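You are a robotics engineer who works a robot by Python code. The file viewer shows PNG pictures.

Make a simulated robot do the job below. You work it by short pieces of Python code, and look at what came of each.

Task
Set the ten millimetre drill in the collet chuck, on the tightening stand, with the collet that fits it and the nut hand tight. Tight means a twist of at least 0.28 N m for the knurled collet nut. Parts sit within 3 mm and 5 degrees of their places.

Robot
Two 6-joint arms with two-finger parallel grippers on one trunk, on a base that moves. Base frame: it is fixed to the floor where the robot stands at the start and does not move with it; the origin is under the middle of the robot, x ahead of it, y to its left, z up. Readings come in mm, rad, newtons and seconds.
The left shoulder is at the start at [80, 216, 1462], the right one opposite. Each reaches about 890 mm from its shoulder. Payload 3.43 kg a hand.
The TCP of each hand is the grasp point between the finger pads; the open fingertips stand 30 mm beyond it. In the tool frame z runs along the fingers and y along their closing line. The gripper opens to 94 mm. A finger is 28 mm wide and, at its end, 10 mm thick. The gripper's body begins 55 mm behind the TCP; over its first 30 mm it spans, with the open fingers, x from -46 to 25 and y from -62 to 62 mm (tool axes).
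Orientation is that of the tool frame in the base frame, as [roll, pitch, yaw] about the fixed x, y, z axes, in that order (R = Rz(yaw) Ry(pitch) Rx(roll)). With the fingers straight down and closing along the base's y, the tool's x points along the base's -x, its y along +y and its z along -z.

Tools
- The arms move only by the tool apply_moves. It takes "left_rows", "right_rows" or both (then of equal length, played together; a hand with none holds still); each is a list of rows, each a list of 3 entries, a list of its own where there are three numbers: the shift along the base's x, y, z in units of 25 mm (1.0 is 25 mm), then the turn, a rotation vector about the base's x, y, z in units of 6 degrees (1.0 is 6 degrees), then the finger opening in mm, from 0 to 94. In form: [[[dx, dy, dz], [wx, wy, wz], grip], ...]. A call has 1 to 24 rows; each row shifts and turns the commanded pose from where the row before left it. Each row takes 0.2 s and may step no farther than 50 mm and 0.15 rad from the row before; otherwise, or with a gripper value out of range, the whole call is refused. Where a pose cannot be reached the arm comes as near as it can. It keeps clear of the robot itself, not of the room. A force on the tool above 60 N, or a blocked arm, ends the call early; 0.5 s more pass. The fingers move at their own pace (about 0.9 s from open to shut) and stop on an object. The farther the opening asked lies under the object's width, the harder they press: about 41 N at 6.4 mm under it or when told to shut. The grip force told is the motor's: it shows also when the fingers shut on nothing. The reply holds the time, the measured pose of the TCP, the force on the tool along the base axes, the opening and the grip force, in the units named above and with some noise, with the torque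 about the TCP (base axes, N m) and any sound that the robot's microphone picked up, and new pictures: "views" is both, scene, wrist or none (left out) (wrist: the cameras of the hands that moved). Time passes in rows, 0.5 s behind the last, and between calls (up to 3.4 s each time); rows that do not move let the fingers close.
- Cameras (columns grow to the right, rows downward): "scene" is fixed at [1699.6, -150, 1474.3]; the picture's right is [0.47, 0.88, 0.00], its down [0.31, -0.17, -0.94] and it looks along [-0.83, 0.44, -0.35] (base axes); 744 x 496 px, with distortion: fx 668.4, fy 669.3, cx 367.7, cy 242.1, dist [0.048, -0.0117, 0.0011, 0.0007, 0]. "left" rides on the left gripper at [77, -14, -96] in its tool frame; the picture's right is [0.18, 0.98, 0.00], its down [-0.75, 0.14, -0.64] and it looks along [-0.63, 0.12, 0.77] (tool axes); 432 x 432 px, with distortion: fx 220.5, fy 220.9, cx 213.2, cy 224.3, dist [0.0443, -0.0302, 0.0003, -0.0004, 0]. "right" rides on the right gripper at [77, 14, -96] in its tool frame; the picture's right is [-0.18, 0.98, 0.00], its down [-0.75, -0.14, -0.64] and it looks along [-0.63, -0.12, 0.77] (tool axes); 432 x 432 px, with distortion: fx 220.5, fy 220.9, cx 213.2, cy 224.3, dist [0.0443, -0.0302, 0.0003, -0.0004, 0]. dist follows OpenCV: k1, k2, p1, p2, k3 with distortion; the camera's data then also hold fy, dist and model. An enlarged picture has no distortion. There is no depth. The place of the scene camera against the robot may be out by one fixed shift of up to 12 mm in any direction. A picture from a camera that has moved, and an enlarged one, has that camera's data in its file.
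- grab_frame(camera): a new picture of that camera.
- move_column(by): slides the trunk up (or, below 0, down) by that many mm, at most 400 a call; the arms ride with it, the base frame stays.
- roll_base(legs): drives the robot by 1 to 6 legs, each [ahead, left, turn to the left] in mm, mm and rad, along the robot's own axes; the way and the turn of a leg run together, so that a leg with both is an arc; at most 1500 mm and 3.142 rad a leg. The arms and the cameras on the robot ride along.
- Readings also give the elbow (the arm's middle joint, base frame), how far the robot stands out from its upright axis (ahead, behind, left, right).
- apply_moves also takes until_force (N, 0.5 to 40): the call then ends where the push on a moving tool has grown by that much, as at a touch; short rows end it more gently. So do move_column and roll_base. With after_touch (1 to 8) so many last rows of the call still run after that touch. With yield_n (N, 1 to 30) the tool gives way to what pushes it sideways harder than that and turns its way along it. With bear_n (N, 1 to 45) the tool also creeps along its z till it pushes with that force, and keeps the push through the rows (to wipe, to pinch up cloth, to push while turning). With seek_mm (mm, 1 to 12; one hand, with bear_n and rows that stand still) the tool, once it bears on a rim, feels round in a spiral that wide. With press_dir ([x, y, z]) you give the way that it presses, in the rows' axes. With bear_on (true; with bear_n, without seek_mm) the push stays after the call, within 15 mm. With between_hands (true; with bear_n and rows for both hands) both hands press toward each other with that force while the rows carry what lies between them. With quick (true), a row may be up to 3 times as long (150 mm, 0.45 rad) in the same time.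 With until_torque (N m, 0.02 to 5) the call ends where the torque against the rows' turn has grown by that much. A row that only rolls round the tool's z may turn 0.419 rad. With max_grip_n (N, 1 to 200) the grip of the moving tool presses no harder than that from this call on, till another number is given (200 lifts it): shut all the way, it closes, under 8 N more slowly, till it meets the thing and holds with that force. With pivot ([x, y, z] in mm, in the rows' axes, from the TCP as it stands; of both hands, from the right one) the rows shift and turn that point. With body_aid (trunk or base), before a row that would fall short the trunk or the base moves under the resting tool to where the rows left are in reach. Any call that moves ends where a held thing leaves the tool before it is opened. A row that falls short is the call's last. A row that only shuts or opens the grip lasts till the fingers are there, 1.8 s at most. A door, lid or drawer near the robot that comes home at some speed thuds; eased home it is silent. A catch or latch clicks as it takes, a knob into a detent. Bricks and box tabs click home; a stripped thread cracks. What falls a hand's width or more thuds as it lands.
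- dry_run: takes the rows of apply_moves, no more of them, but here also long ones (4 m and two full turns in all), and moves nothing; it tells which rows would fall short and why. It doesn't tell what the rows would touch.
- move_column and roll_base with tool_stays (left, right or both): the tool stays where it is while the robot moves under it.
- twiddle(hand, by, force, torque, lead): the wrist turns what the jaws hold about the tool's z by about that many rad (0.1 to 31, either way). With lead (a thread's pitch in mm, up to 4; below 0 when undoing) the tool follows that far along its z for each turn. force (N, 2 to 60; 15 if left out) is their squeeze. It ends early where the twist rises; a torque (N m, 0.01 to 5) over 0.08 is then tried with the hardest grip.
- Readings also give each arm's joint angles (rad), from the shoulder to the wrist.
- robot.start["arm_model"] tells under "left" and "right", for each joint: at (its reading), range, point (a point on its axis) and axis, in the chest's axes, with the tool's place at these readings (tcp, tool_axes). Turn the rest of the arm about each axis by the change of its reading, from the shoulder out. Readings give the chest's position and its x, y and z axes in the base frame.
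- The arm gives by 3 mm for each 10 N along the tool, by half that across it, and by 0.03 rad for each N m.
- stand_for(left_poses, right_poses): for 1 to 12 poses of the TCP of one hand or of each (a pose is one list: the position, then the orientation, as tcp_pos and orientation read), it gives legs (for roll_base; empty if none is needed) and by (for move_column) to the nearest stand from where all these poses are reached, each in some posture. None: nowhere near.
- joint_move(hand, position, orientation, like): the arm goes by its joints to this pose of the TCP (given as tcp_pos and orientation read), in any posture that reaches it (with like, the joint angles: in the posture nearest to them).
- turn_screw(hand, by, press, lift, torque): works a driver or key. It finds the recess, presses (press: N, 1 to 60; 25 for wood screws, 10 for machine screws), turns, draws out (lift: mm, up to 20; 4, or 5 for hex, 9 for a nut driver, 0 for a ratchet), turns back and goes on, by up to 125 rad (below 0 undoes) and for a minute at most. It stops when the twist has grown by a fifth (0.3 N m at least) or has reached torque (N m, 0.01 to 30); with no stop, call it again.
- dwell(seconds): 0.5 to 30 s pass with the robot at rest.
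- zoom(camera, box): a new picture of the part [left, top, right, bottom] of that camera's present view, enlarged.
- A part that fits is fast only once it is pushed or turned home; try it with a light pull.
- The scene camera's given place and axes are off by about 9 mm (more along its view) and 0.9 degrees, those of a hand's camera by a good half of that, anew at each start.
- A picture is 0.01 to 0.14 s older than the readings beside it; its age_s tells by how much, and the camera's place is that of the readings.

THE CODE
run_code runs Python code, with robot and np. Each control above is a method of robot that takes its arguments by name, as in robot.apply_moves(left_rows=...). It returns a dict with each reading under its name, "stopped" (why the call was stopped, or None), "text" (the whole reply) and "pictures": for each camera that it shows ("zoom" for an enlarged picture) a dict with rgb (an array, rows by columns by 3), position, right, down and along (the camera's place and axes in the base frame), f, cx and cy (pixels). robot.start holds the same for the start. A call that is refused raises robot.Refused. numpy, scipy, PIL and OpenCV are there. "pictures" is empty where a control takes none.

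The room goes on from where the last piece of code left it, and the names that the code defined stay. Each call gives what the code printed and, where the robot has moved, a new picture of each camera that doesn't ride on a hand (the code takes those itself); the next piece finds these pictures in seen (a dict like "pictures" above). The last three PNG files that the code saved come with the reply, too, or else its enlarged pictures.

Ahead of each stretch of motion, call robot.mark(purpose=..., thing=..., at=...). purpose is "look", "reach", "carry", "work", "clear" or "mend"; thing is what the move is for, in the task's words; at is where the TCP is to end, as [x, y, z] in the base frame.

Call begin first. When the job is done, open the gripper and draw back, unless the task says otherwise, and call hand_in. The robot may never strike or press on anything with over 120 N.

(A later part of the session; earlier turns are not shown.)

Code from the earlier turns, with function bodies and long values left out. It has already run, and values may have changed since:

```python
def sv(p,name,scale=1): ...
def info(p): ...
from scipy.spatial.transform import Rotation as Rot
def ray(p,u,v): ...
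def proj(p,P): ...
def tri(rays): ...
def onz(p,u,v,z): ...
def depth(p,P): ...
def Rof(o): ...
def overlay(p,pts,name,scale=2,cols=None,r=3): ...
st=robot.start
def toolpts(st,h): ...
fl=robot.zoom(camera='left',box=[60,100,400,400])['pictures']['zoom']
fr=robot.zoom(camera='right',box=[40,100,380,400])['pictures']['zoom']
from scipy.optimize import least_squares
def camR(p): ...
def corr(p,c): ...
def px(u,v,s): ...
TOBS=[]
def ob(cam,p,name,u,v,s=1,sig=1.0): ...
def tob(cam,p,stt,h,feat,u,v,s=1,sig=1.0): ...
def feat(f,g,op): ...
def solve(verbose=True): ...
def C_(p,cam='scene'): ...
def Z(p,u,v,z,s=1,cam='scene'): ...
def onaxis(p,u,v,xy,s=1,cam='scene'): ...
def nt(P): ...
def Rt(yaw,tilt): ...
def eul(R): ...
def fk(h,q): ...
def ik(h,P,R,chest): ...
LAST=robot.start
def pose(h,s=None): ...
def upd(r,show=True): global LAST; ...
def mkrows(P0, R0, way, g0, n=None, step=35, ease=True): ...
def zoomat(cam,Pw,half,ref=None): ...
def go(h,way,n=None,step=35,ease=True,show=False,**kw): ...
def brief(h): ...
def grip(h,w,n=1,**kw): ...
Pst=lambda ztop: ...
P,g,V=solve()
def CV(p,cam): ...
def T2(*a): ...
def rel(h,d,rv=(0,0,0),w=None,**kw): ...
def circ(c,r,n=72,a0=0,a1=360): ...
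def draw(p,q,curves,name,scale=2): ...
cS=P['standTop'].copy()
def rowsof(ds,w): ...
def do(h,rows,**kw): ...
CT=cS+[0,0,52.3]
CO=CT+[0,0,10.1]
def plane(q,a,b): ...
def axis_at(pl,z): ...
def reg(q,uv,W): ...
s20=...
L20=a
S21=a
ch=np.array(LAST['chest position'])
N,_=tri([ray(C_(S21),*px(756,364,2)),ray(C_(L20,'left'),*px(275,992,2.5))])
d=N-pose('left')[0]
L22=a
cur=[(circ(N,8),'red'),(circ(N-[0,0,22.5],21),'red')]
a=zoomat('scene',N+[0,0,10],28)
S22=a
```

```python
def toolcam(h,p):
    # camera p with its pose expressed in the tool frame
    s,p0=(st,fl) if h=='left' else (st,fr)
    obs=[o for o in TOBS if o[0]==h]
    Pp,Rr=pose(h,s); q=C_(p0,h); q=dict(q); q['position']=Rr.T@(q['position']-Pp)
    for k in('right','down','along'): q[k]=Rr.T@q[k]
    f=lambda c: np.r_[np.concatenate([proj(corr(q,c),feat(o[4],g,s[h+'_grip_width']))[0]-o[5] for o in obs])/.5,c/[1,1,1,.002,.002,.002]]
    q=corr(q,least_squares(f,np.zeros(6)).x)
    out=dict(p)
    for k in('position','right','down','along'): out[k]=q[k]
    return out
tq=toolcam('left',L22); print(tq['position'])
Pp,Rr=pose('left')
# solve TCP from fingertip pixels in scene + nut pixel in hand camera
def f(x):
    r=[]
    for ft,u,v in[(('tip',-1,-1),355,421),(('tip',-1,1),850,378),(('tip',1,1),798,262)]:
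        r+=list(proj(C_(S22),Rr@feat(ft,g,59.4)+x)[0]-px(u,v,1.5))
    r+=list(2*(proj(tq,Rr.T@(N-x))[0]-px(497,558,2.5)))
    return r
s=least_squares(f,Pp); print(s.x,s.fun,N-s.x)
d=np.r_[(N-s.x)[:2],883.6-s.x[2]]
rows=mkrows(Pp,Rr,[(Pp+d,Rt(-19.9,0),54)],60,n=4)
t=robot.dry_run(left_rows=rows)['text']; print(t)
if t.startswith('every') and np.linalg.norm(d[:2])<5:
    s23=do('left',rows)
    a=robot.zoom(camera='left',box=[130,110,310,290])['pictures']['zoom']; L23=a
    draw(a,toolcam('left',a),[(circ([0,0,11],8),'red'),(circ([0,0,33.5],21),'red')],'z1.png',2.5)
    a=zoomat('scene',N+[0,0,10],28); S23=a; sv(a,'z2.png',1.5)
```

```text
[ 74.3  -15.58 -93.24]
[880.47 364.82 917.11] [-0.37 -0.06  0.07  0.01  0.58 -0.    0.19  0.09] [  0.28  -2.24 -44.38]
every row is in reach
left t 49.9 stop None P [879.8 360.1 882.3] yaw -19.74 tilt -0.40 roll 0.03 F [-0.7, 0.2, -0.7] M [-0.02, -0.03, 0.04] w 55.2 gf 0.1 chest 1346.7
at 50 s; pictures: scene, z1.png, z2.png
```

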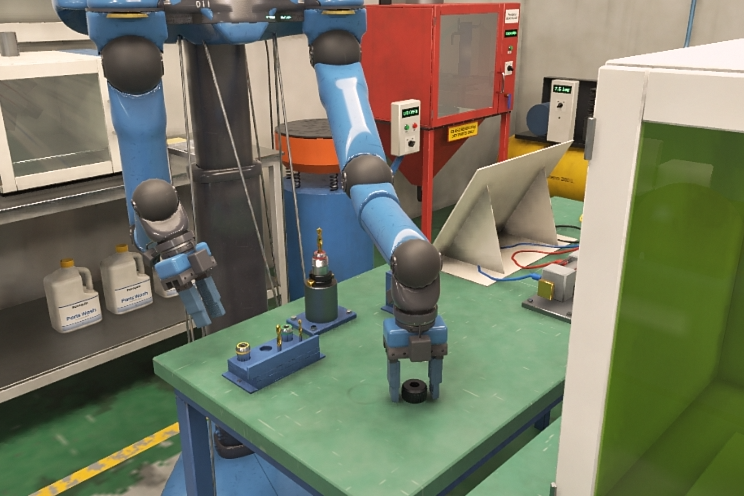

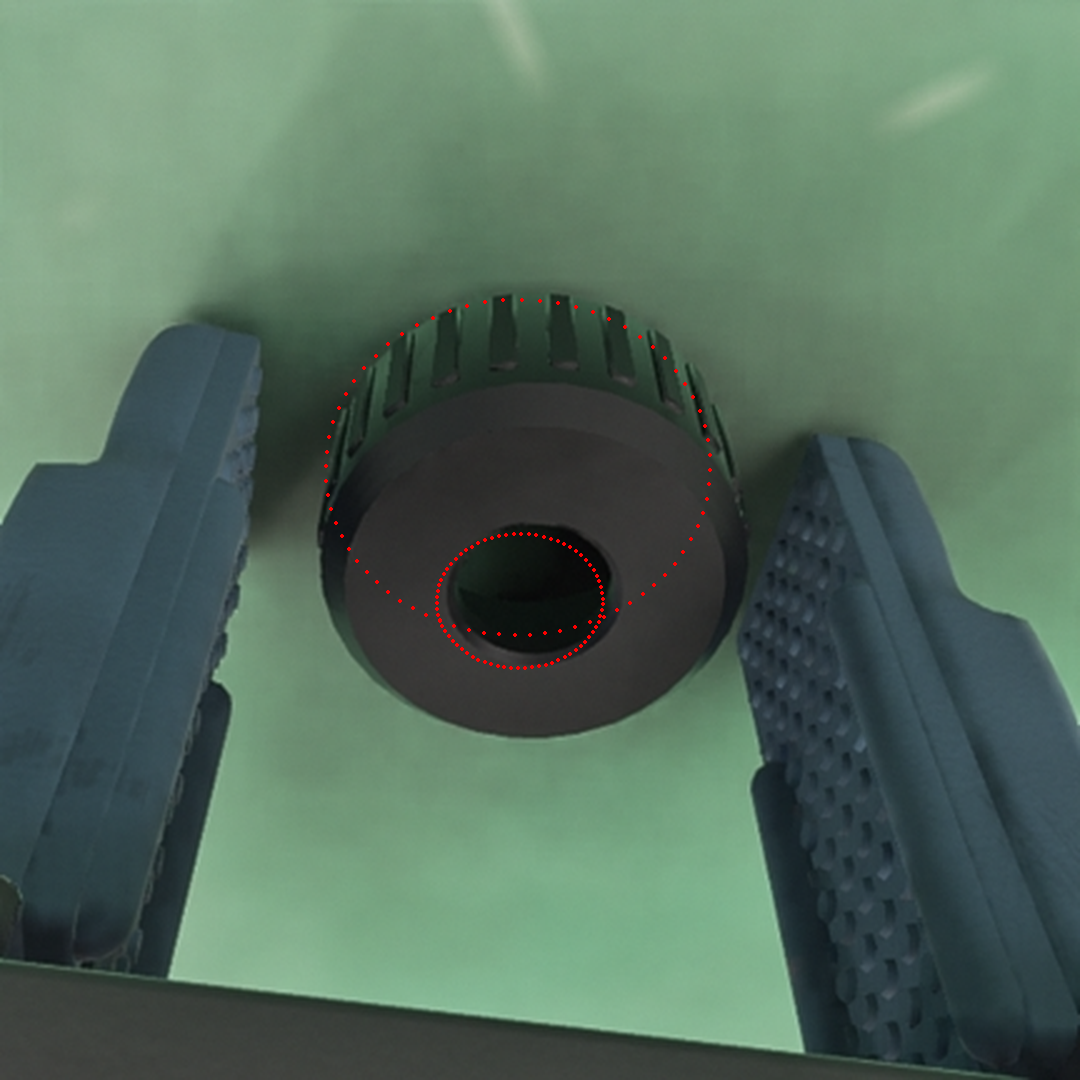

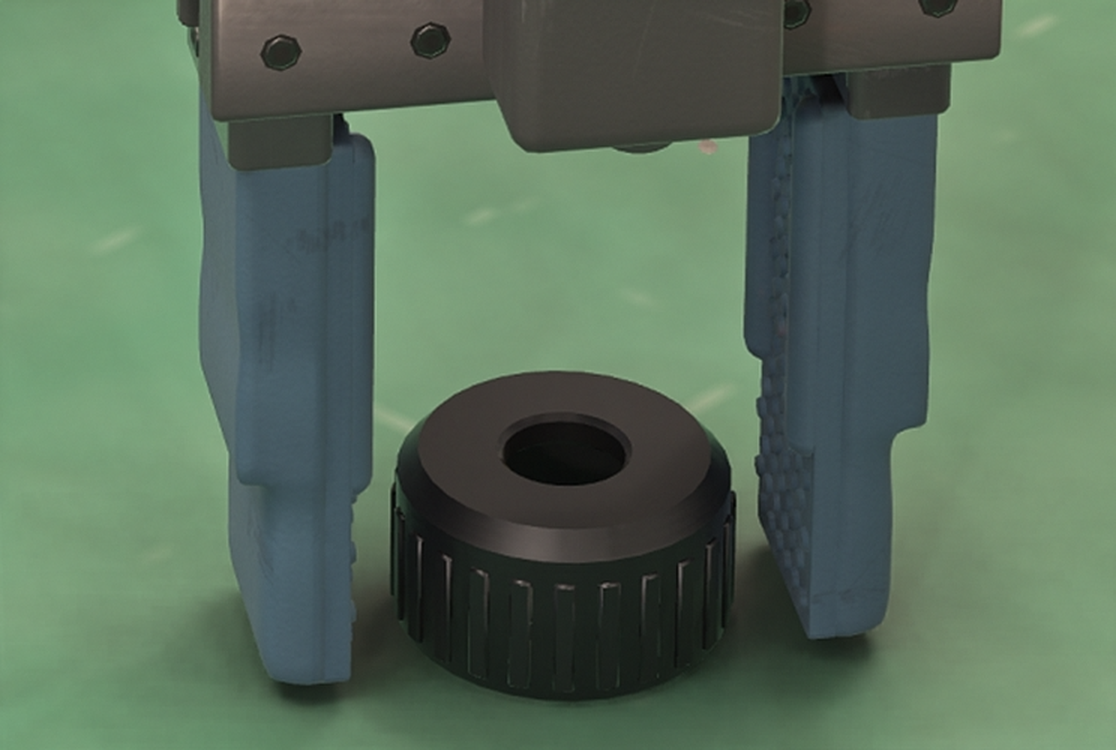

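```python
tq=toolcam('left',L23); Pp,Rr=pose('left')
def f(x):
    r=[]
    for ft,u,v in[(('tip',-1,-1),350,681),(('tip',-1,1),808,639),(('tip',1,1),758,515),(('scr',-1,-1,1),281,53),(('scr',-1,-1,0),430,40)]:
        r+=list(proj(C_(S23),Rr@feat(ft,g,55.2)+x)[0]-px(u,v,1.5))
    r+=list(2*(proj(tq,Rr.T@(N-x))[0]-px(532,593,2.5)))
    return r
s=least_squares(f,Pp); print(s.x,s.fun,N-s.x)
d=np.r_[(N-s.x)[:2],0]
if np.linalg.norm(d)<3:
    s24=do('left',[[(d/25).tolist(),[0,0,0],48]]+[[[0,0,0],[0,0,0],30]]*3)
    a=robot.zoom(camera='left',box=[130,110,310,290])['pictures']['zoom']; L24=a
    zt_=s.x[2]-N[2]
    draw(a,toolcam('left',a),[(circ([0,0,zt_],8.3),'red'),(circ([0,0,zt_],18),'red'),(circ([0,0,zt_+22.5],21),'red')],'z1.png',2.5)
```

```text
[882.52 361.   882.72] [ 0.33 -0.54  0.32  0.07  0.12  1.42  0.2  -0.95  0.67 -0.3   1.04  0.4 ] [-1.77  1.58 -9.98]
left t 51.1 stop None P [877.6 363.  881.2] yaw -19.86 tilt -0.00 roll 0.09 F [-1.3, -0.7, 0.5] M [0.01, 0.01, 0.03] w 40.6 gf 40.9 chest 1346.7
   left_mean force: [-0.52, 0.14, 0.35]
   right_mean force: [0.23, 0.21, -0.02]
at 51 s; pictures: scene, z1.png
```

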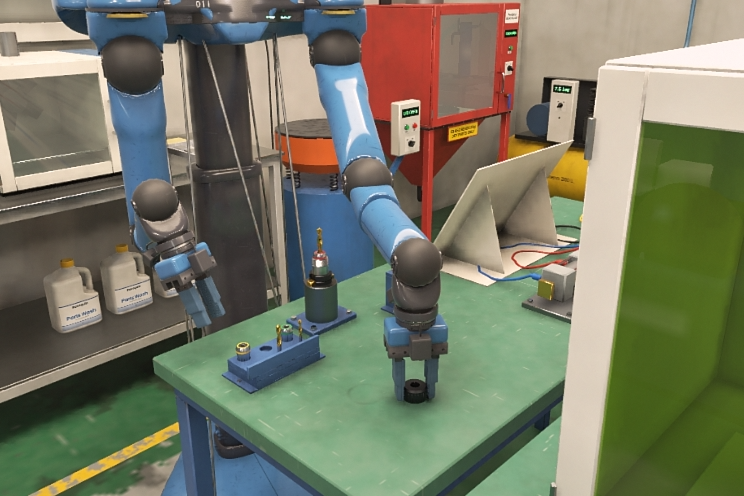

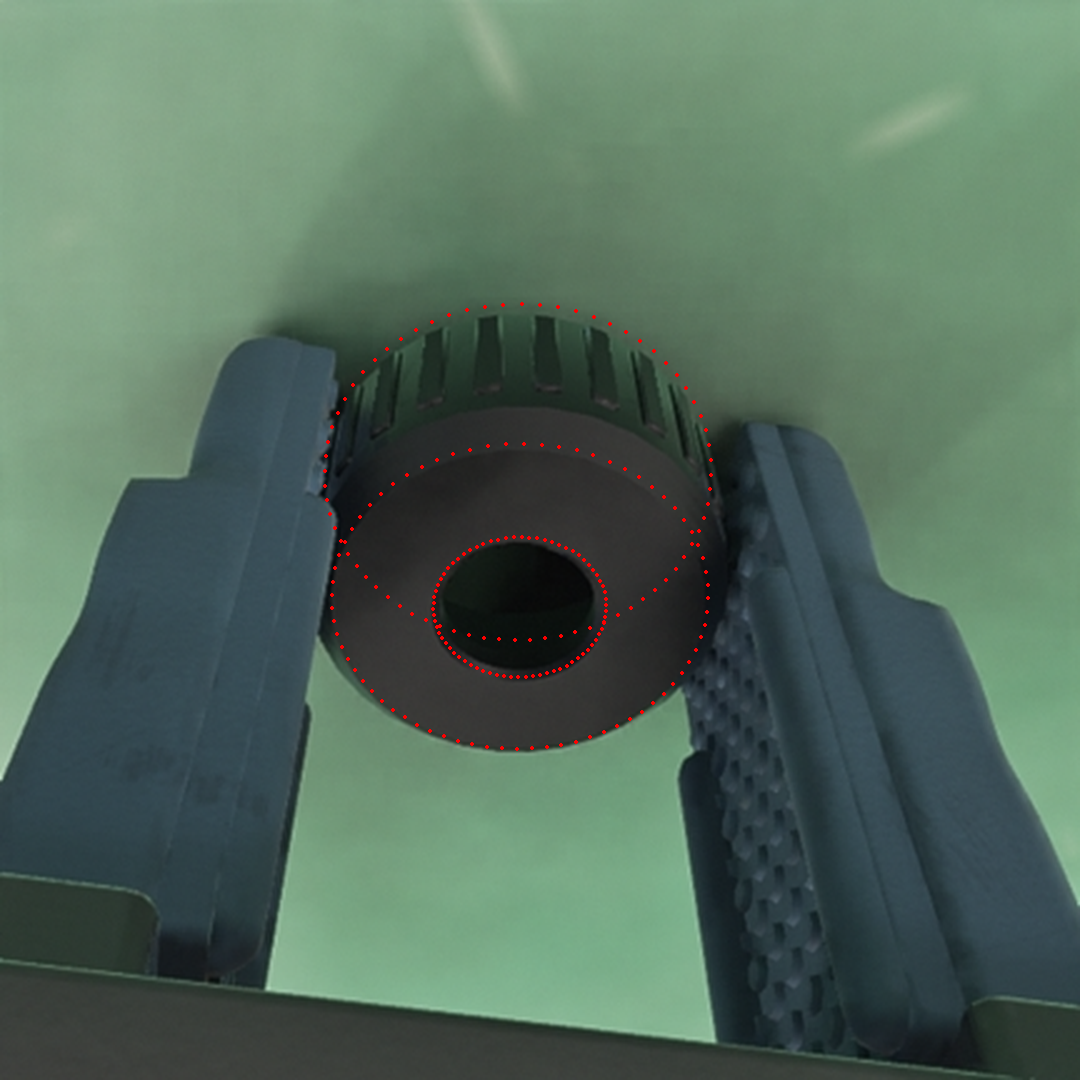

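```python
Pover=np.array([cS[0]-0.3,cS[1]+0.3,1089.])
robot.mark(purpose='carry',thing='knurled collet nut',at=[557.5,341.8,1020])
s25=upd(robot.move_column(by=158),False); brief('left')
if s25['stopped'] is None and LAST['left_grip_width']>38:
    s26=upd(robot.roll_base(legs=[[-200,0,0]]),False); brief('left'); print(LAST['robot x, y, heading'])
    P0,R0_=pose('left')
    way=[(Pover+[45,8,0],Rt(-20,0),30),(Pover,Rt(-20,0),30)]
    t=robot.dry_run(left_rows=mkrows(P0,R0_,way,30,n=8))['text']; print(t)
    if t.startswith('every'): s27=go('left',way,n=8); print(LAST['left_joint angles'])
```

```text
left t 53.6 stop None P [ 877.4  362.9 1038.6] yaw -19.86 tilt -0.11 roll 0.09 F [-0.8, -0.9, -0.5] M [0.01, -0.01, 0.0] w 40.6 gf 41.2 chest 1505.2
left t 55.8 stop None P [ 676.2  364.3 1042.7] yaw -19.63 tilt 0.11 roll 0.15 F [-0.8, 0.5, -1.5] M [-0.01, 0.0, 0.02] w 40.6 gf 40.9 chest 1506.6
[8.0, 299.1, -0.004]
every row is in reach
left t 57.9 stop None P [ 559.1  341.9 1087.1] yaw -20.14 tilt -0.00 roll 0.09 F [-0.3, 0.1, -2.0] M [-0.01, 0.02, 0.0] w 40.6 gf 41.1 chest 1505.5
[-0.346, 0.469, 0.0, 1.511, -0.002, -1.981, -0.005]
at 58 s; pictures: scene
```

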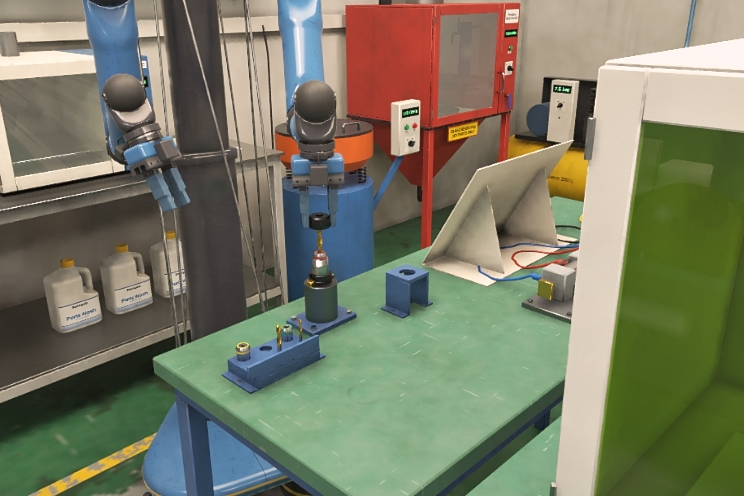

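```python
Pp,Rr=pose('left')
nutc=lambda Pp,Rr:[(circ([0,0,10],8.3)@Rr.T+Pp,'red'),(circ([0,0,32.5],20.5)@Rr.T+Pp,'red')]
axis=[(np.array([CO+[0,0,z] for z in range(0,55,5)]),'cyan'),(circ(CT,16,36),'cyan')]
a=robot.zoom(camera='left',box=[110,60,330,280])['pictures']['zoom']; L27=a; draw(a,C_(a,'left'),axis+[(np.array([P['key1'],P['key2']]),'blue')],'z1.png',3)
a=zoomat('scene',CO+[0,0,36],32); S27=a; draw(a,C_(a),nutc(Pp,Rr)+axis,'z2.png',2)
a=zoomat('right',CO+[0,0,36],40); R27=a; draw(a,C_(a,'right'),nutc(Pp,Rr)+axis,'z3.png',3)
```

```text
at 58 s; pictures: z1.png, z2.png, z3.png
```

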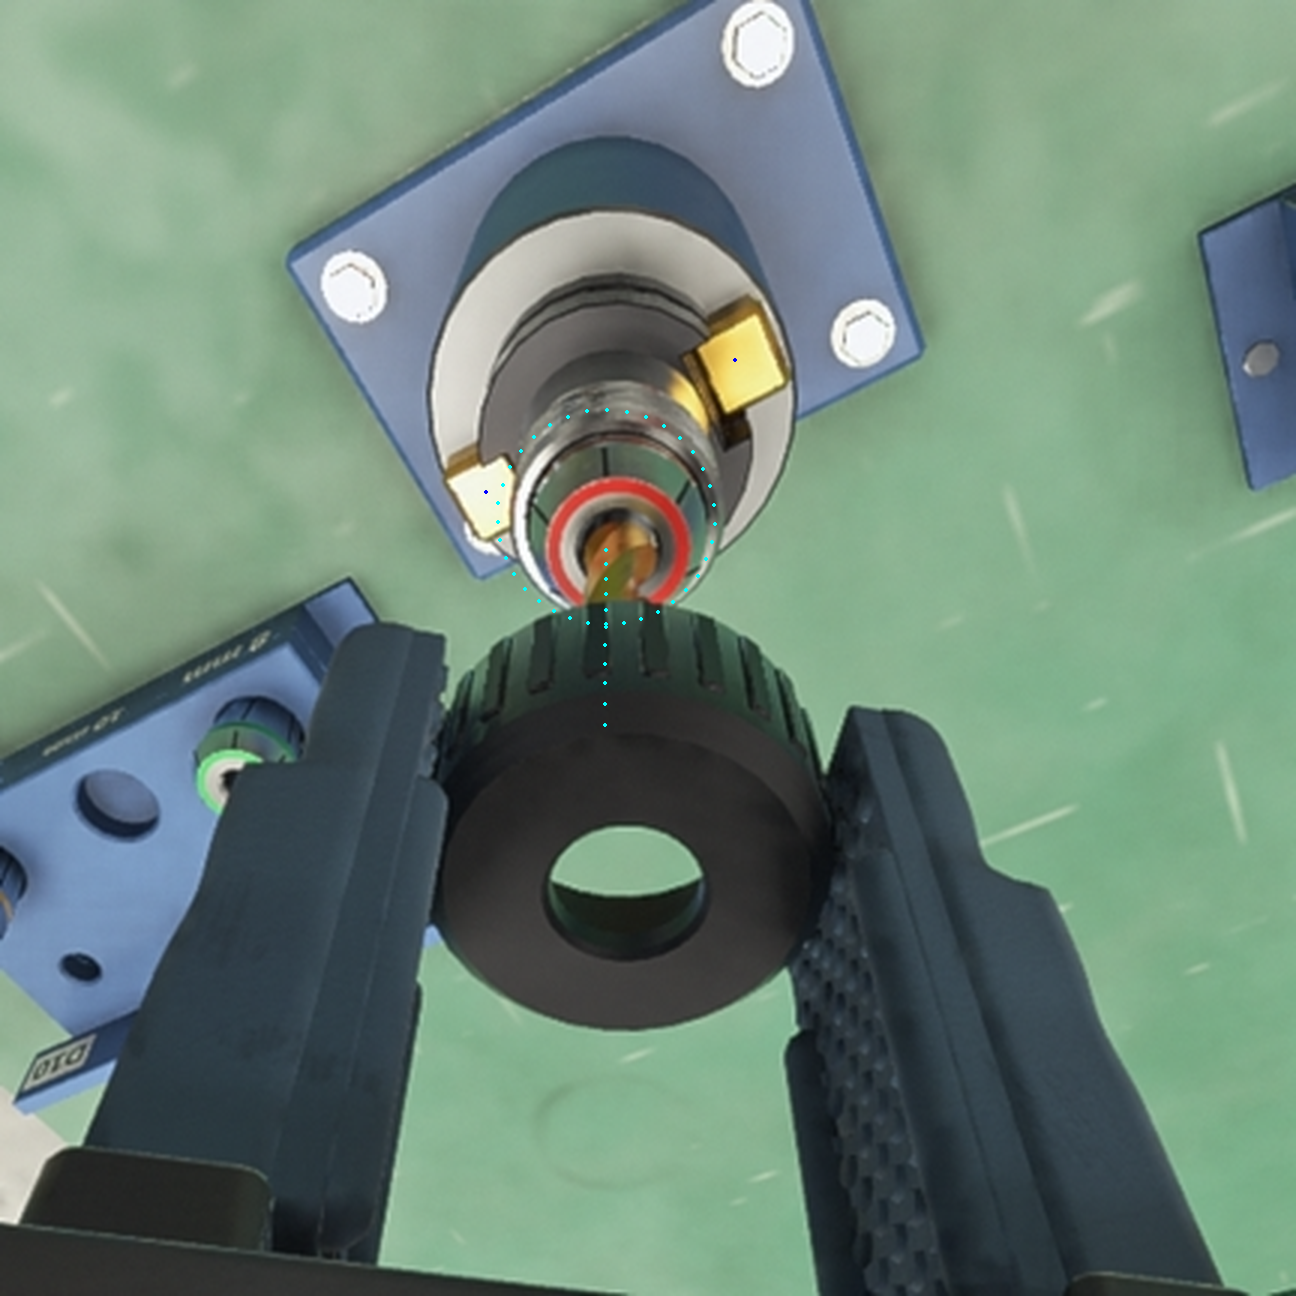

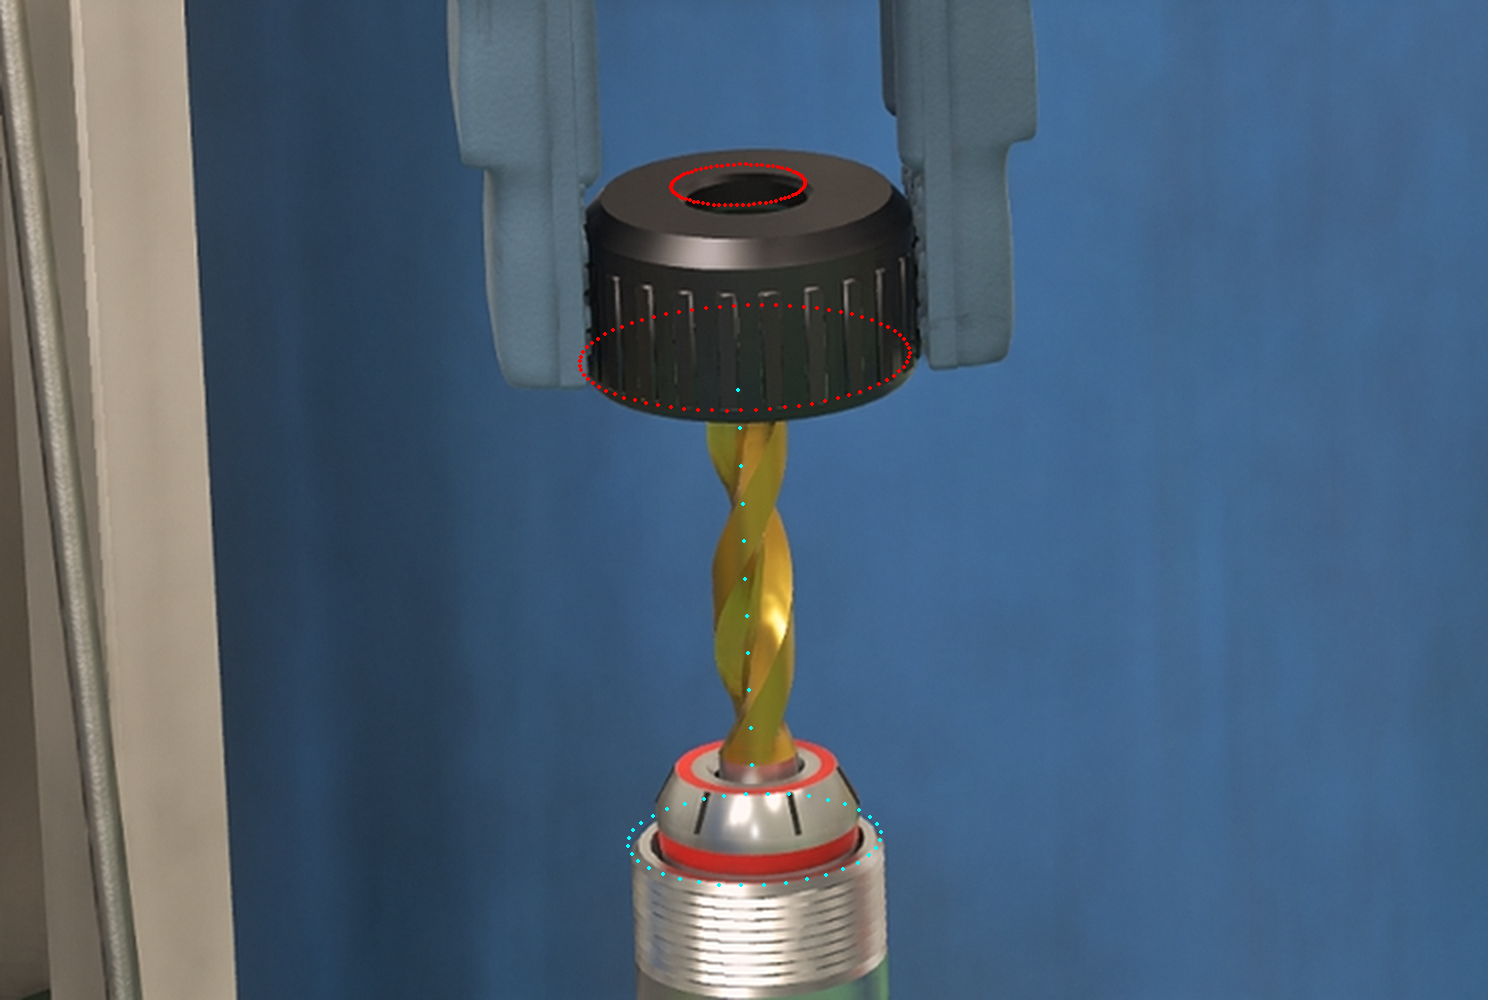

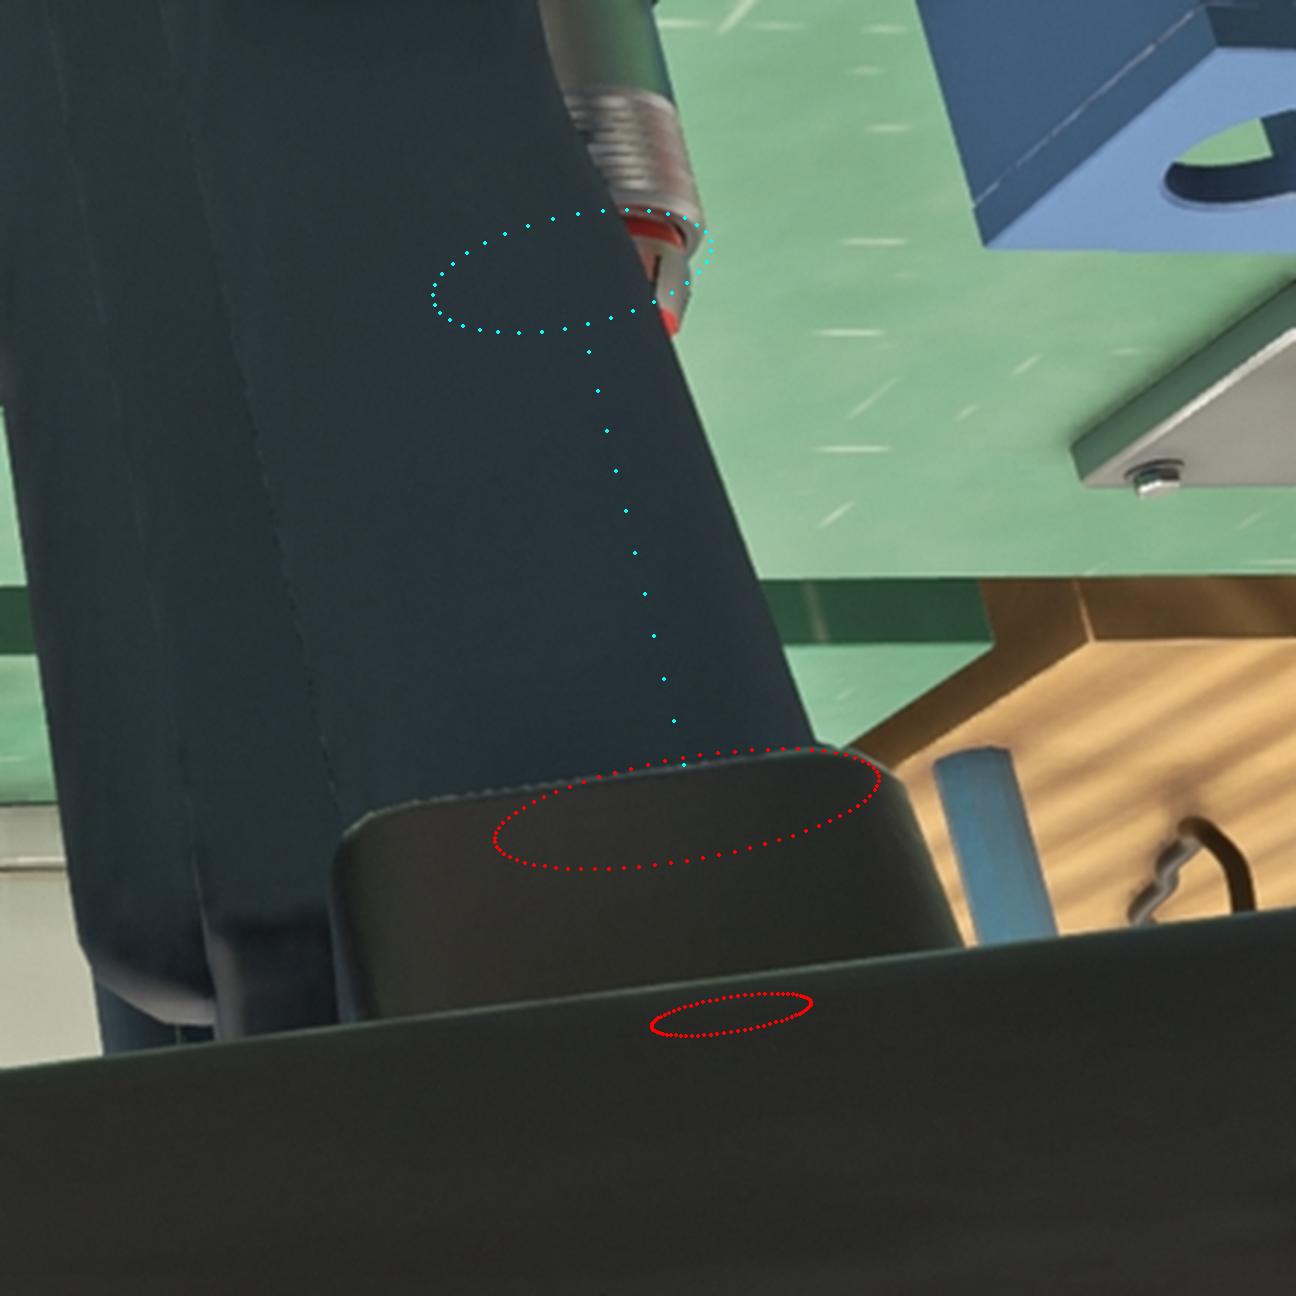

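```python
tq=toolcam('left',L27); Pp,Rr=pose('left')
nutT=onz(tq,*px(626,894,3),10.0); print('nut in tool',nutT)
def f(x):
    Rx=Rot.from_rotvec(x[3:]).as_matrix()@Rr; r=list(proj(C_(S27),Rx@nutT+x[:3])[0]-px(746,193,2))
    for n,u,v in[('key2',742,366),('key1',491,497),('boltS',864,336),('boltA',352,289)]:
        r+=list(2*(proj(tq,Rx.T@(P[n]-x[:3]))[0]-px(u,v,3)))
    return r+list(x[3:]/0.003)
s=least_squares(f,np.r_[Pp,0,0,0]); print(s.x[:3],np.degrees(s.x[3:]),s.fun)
Rx=Rot.from_rotvec(s.x[3:]).as_matrix()@Rr; Nw=Rx@nutT+s.x[:3]; print('nut top',Nw)
o,d=ray(tq,*px(618,550,3)); col=tri([(Rx@o+s.x[:3],Rx@d),ray(C_(S27),*px(756,766,2))]); print('collet',col)
o,d=ray(tq,*px(615,522,3)); chk=tri([(Rx@o+s.x[:3],Rx@d),ray(C_(S27),*px(758,840,2))]); print('chuck',chk)
```

```text
nut in tool [-0.39 -0.18 10.  ]
[ 559.49  342.85 1086.1 ] [-0.14 -0.36  0.12] [-0.2   0.14 -0.32 -1.42  0.14 -0.86  0.27  1.03 -0.28  1.77 -0.81 -2.07
  0.72]
nut top [ 559.86  342.53 1076.11]
collet (array([556.84, 342.49, 999.21]), [0.03, 0.03])
chuck (array([556.75, 342.26, 989.15]), [0.14, 0.14])
at 58 s; pictures: none, as the robot has not moved
```

```python
s28=do('left',rowsof([[-1,-.15,-4],[-.9,-.15,-5],[-.5,-.05,-5]]+[[0,0,-5]]*8+[[0,0,-3],[0,0,-2]],30),until_force=5)
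```

```text
left t 60.8 stop None P [ 556.1  341.3 1027.6] yaw -20.14 tilt -0.00 roll 0.09 F [0.4, 0.9, -1.1] M [-0.04, 0.05, 0.0] w 40.6 gf 40.9 chest 1505.5
at 61 s; pictures: scene
```

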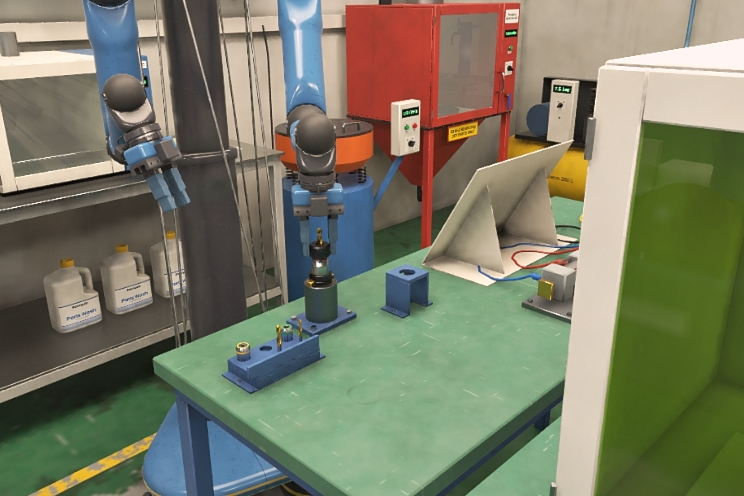

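```python
a=robot.zoom(camera='left',box=[130,100,300,270])['pictures']['zoom']; L28=a; sv(a,'z1.png',3)
a=zoomat('scene',CO+[0,0,10],22); S28=a; sv(a,'z2.png',2)
```

```text
at 61 s; pictures: z1.png, z2.png
```

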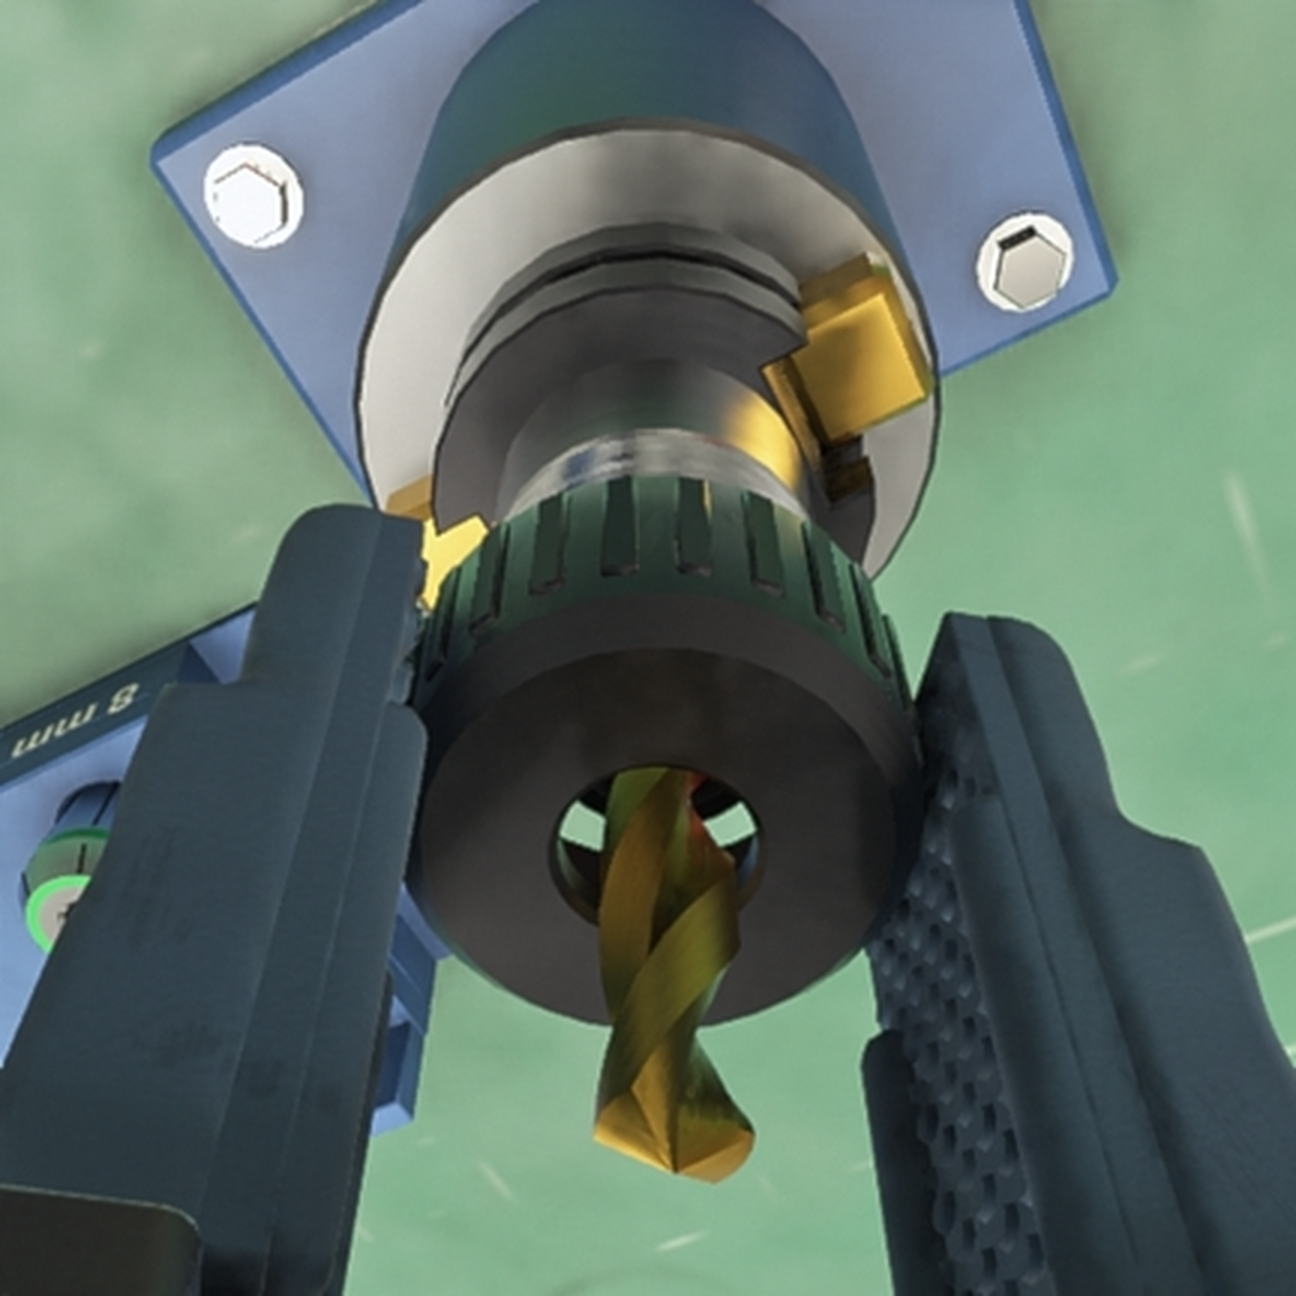

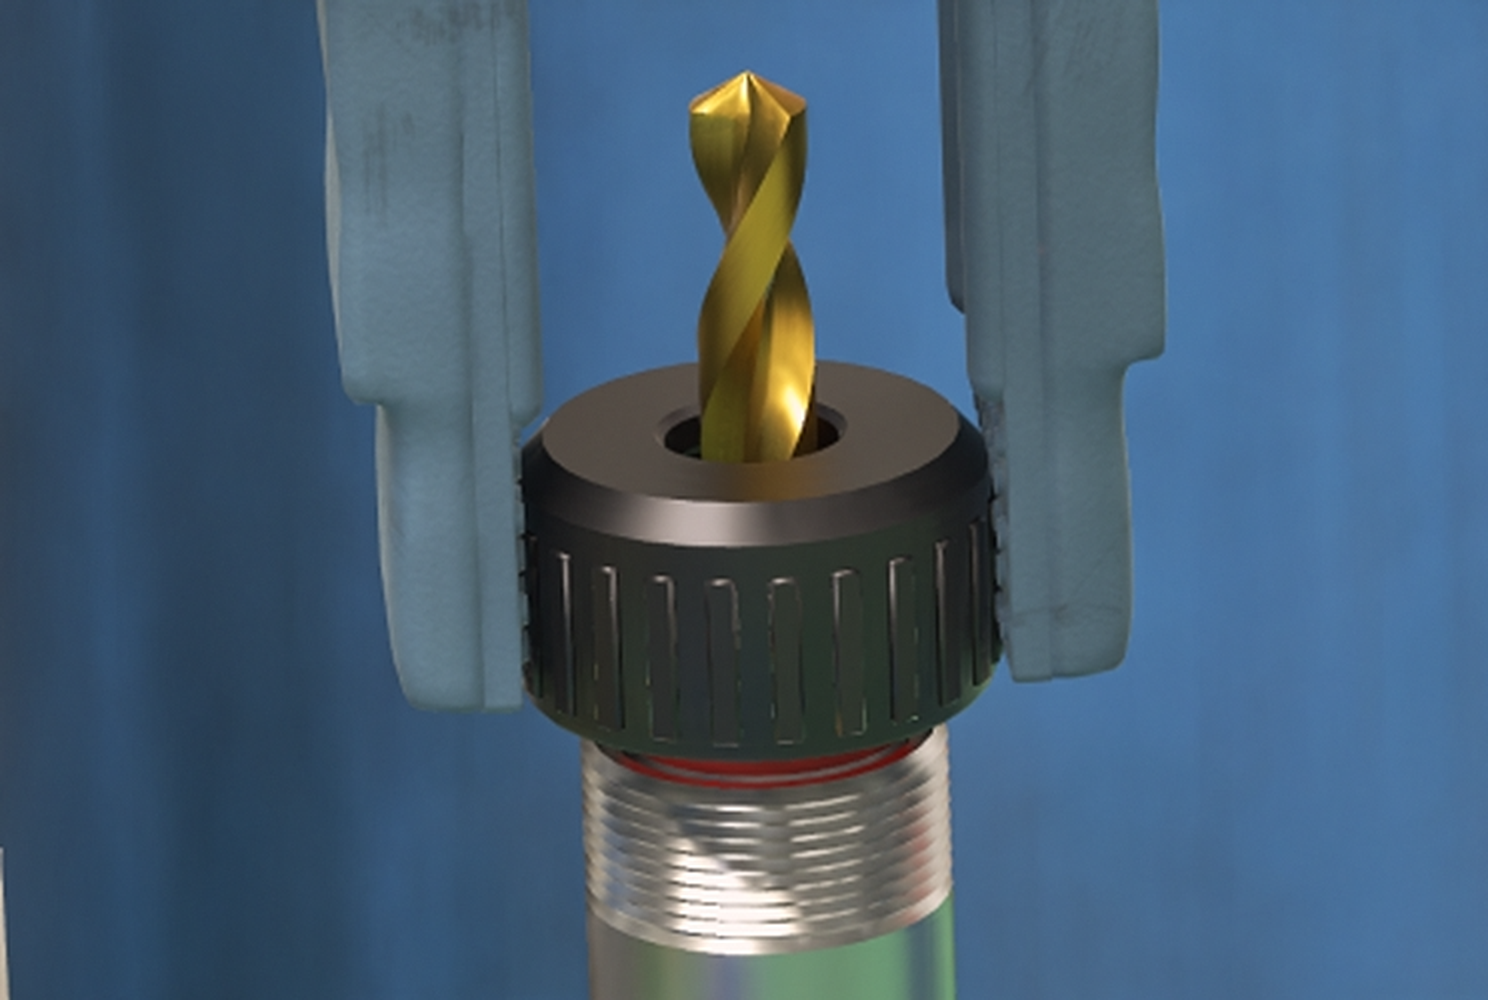

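```python
tq=toolcam('left',L28); Pp,Rr=pose('left')
def f(x):
    Rx=Rot.from_rotvec(x[3:]).as_matrix()@Rr; r=list(proj(C_(S28),Rx@nutT+x[:3])[0]-px(751,430,2))
    for n,u,v in[('key2',856,366),('boltS',1029,272),('boltA',247,205)]:
        r+=list(1.5*(proj(tq,Rx.T@(P[n]-x[:3]))[0]-px(u,v,3)))
    return r+list(x[3:]/0.003)
s=least_squares(f,np.r_[Pp,0,0,0]); print(s.x[:3],np.degrees(s.x[3:]),s.fun)
Rx=Rot.from_rotvec(s.x[3:]).as_matrix()@Rr; Nw=Rx@nutT+s.x[:3]; print('nut top',Nw)
o,d=ray(tq,*px(675,1174,3)); tip=tri([(Rx@o+s.x[:3],Rx@d),ray(C_(S28),*px(747,70,2))]); print('drill tip',tip)
ax=np.array([557.4,342.1]); dd=ax-Nw[:2]; print(dd)
if np.linalg.norm(dd)<1.6:
    s29=do('left',rowsof([[dd[0],dd[1],-2],[0,0,-2]]+[[0,0,-1.5]]*10,30),until_force=7)
    a=zoomat('scene',CO+[0,0,10],22); S29=a; sv(a,'z2.png',2)
```

```text
[ 556.92  342.27 1026.72] [-0.04 -0.08  0.06] [ 0.04  0.21  0.06 -0.26 -0.82 -0.18  0.75  0.42 -0.25 -0.48  0.37]
nut top [ 557.24  341.98 1016.72]
drill tip (array([ 557.22,  342.8 , 1049.53]), [0.01, 0.01])
[0.16 0.12]
left t 63.0 stop stopped in row 8 (left hand): the force on the tool changed by as much as was asked; the commanded pose now lies on the row's line, as far along as the tool got P [ 556.2  341.5 1020.3] yaw -20.14 tilt 0.40 roll 0.09 F [0.2, 0.2, 0.2] M [-0.04, 0.01, -0.01] w 40.3 gf 40.7 chest 1505.5
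   stopped in row 8 (left hand): the force on the tool changed by as much as was asked; the commanded pose now lies on the row's line, as far along as the tool got
at 63 s; pictures: scene, z2.png
```

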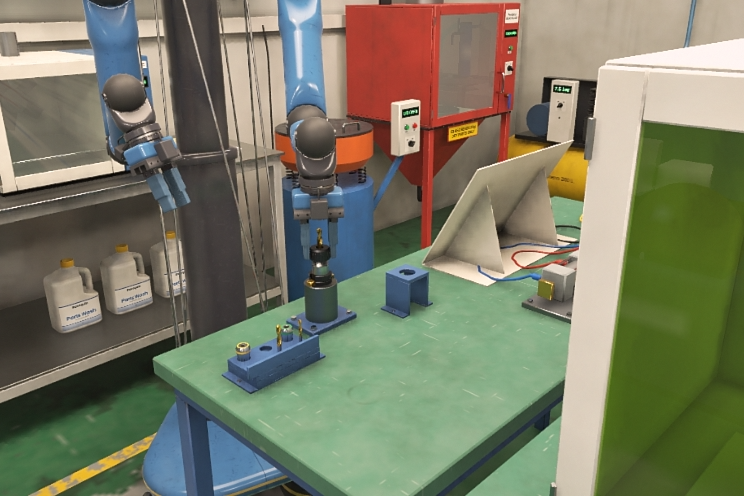

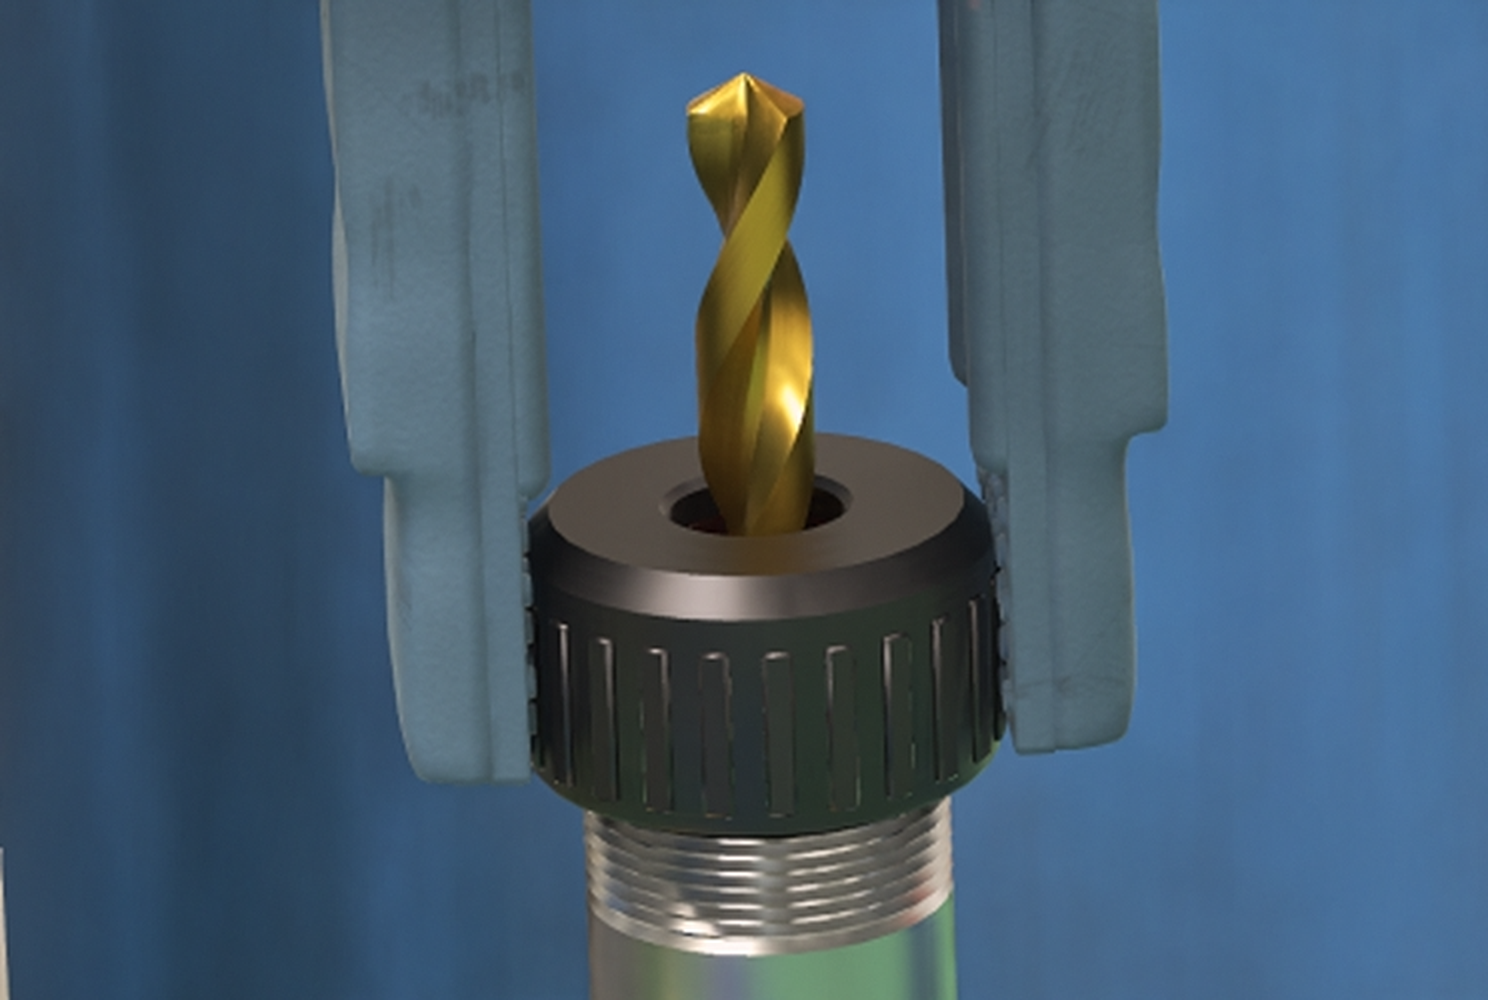

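```python
robot.mark(purpose='work',thing='knurled collet nut',at=[556.5,341.7,1014.5])
s30=upd(robot.twiddle(hand='left',by=6.3,force=20,torque=0.4,lead=1.5))
a=zoomat('scene',CO+[0,0,10],22); S30=a; sv(a,'z2.png',2)
a=robot.zoom(camera='left',box=[130,100,300,270])['pictures']['zoom']; L30=a; sv(a,'z1.png',2)
```

```text
time: 81.1
left_tcp_pos: [557.4, 339.1, 1019.2]
left_orientation: [3.141, -0.007, 2.766]
left_wrist_force: [0.9, 0.5, -0.6]
left_mean force: [-0.38, 0.1, -0.84]
left_moment: [-0.01, -0.01, -0.01]
left_grip_width: 61.4
left_finger_force: 0.1
left_joint angles: [-0.349, 0.429, 0.0, 1.365, 0.0, -1.799, -0.023]
left_elbow: [260.8, 449.0, 1191.8]
right_tcp_pos: [384.2, 104.4, 1108.5]
right_orientation: [-3.141, 0.42, -2.47]
right_wrist_force: [0.3, 0.6, 0.7]
right_mean force: [0.15, 0.1, -0.13]
right_moment: [-0.04, 0.01, 0.0]
right_grip_width: 31.6
right_finger_force: 0.1
right_joint angles: [0.12, -0.229, 0.0, 2.412, 0.309, -1.864, -0.656]
right_elbow: [38.7, 83.6, 1142.8]
trunk travel left (down, up): [-837.0, 3.0]
robot x, y, heading: [8.5, 299.1, -0.004]
stands out: [601.0, 382.0, 363.0, 365.0]
chest position: [6.5, 297.5, 1505.5]
chest axes: [[1.0, -0.0023, -0.0002], [0.0023, 1.0, 0.0001], [0.0002, -0.0001, 1.0]]
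fingers rolled: 6.301
strokes: 4
at 81 s; pictures: scene, z2.png, z1.png
```

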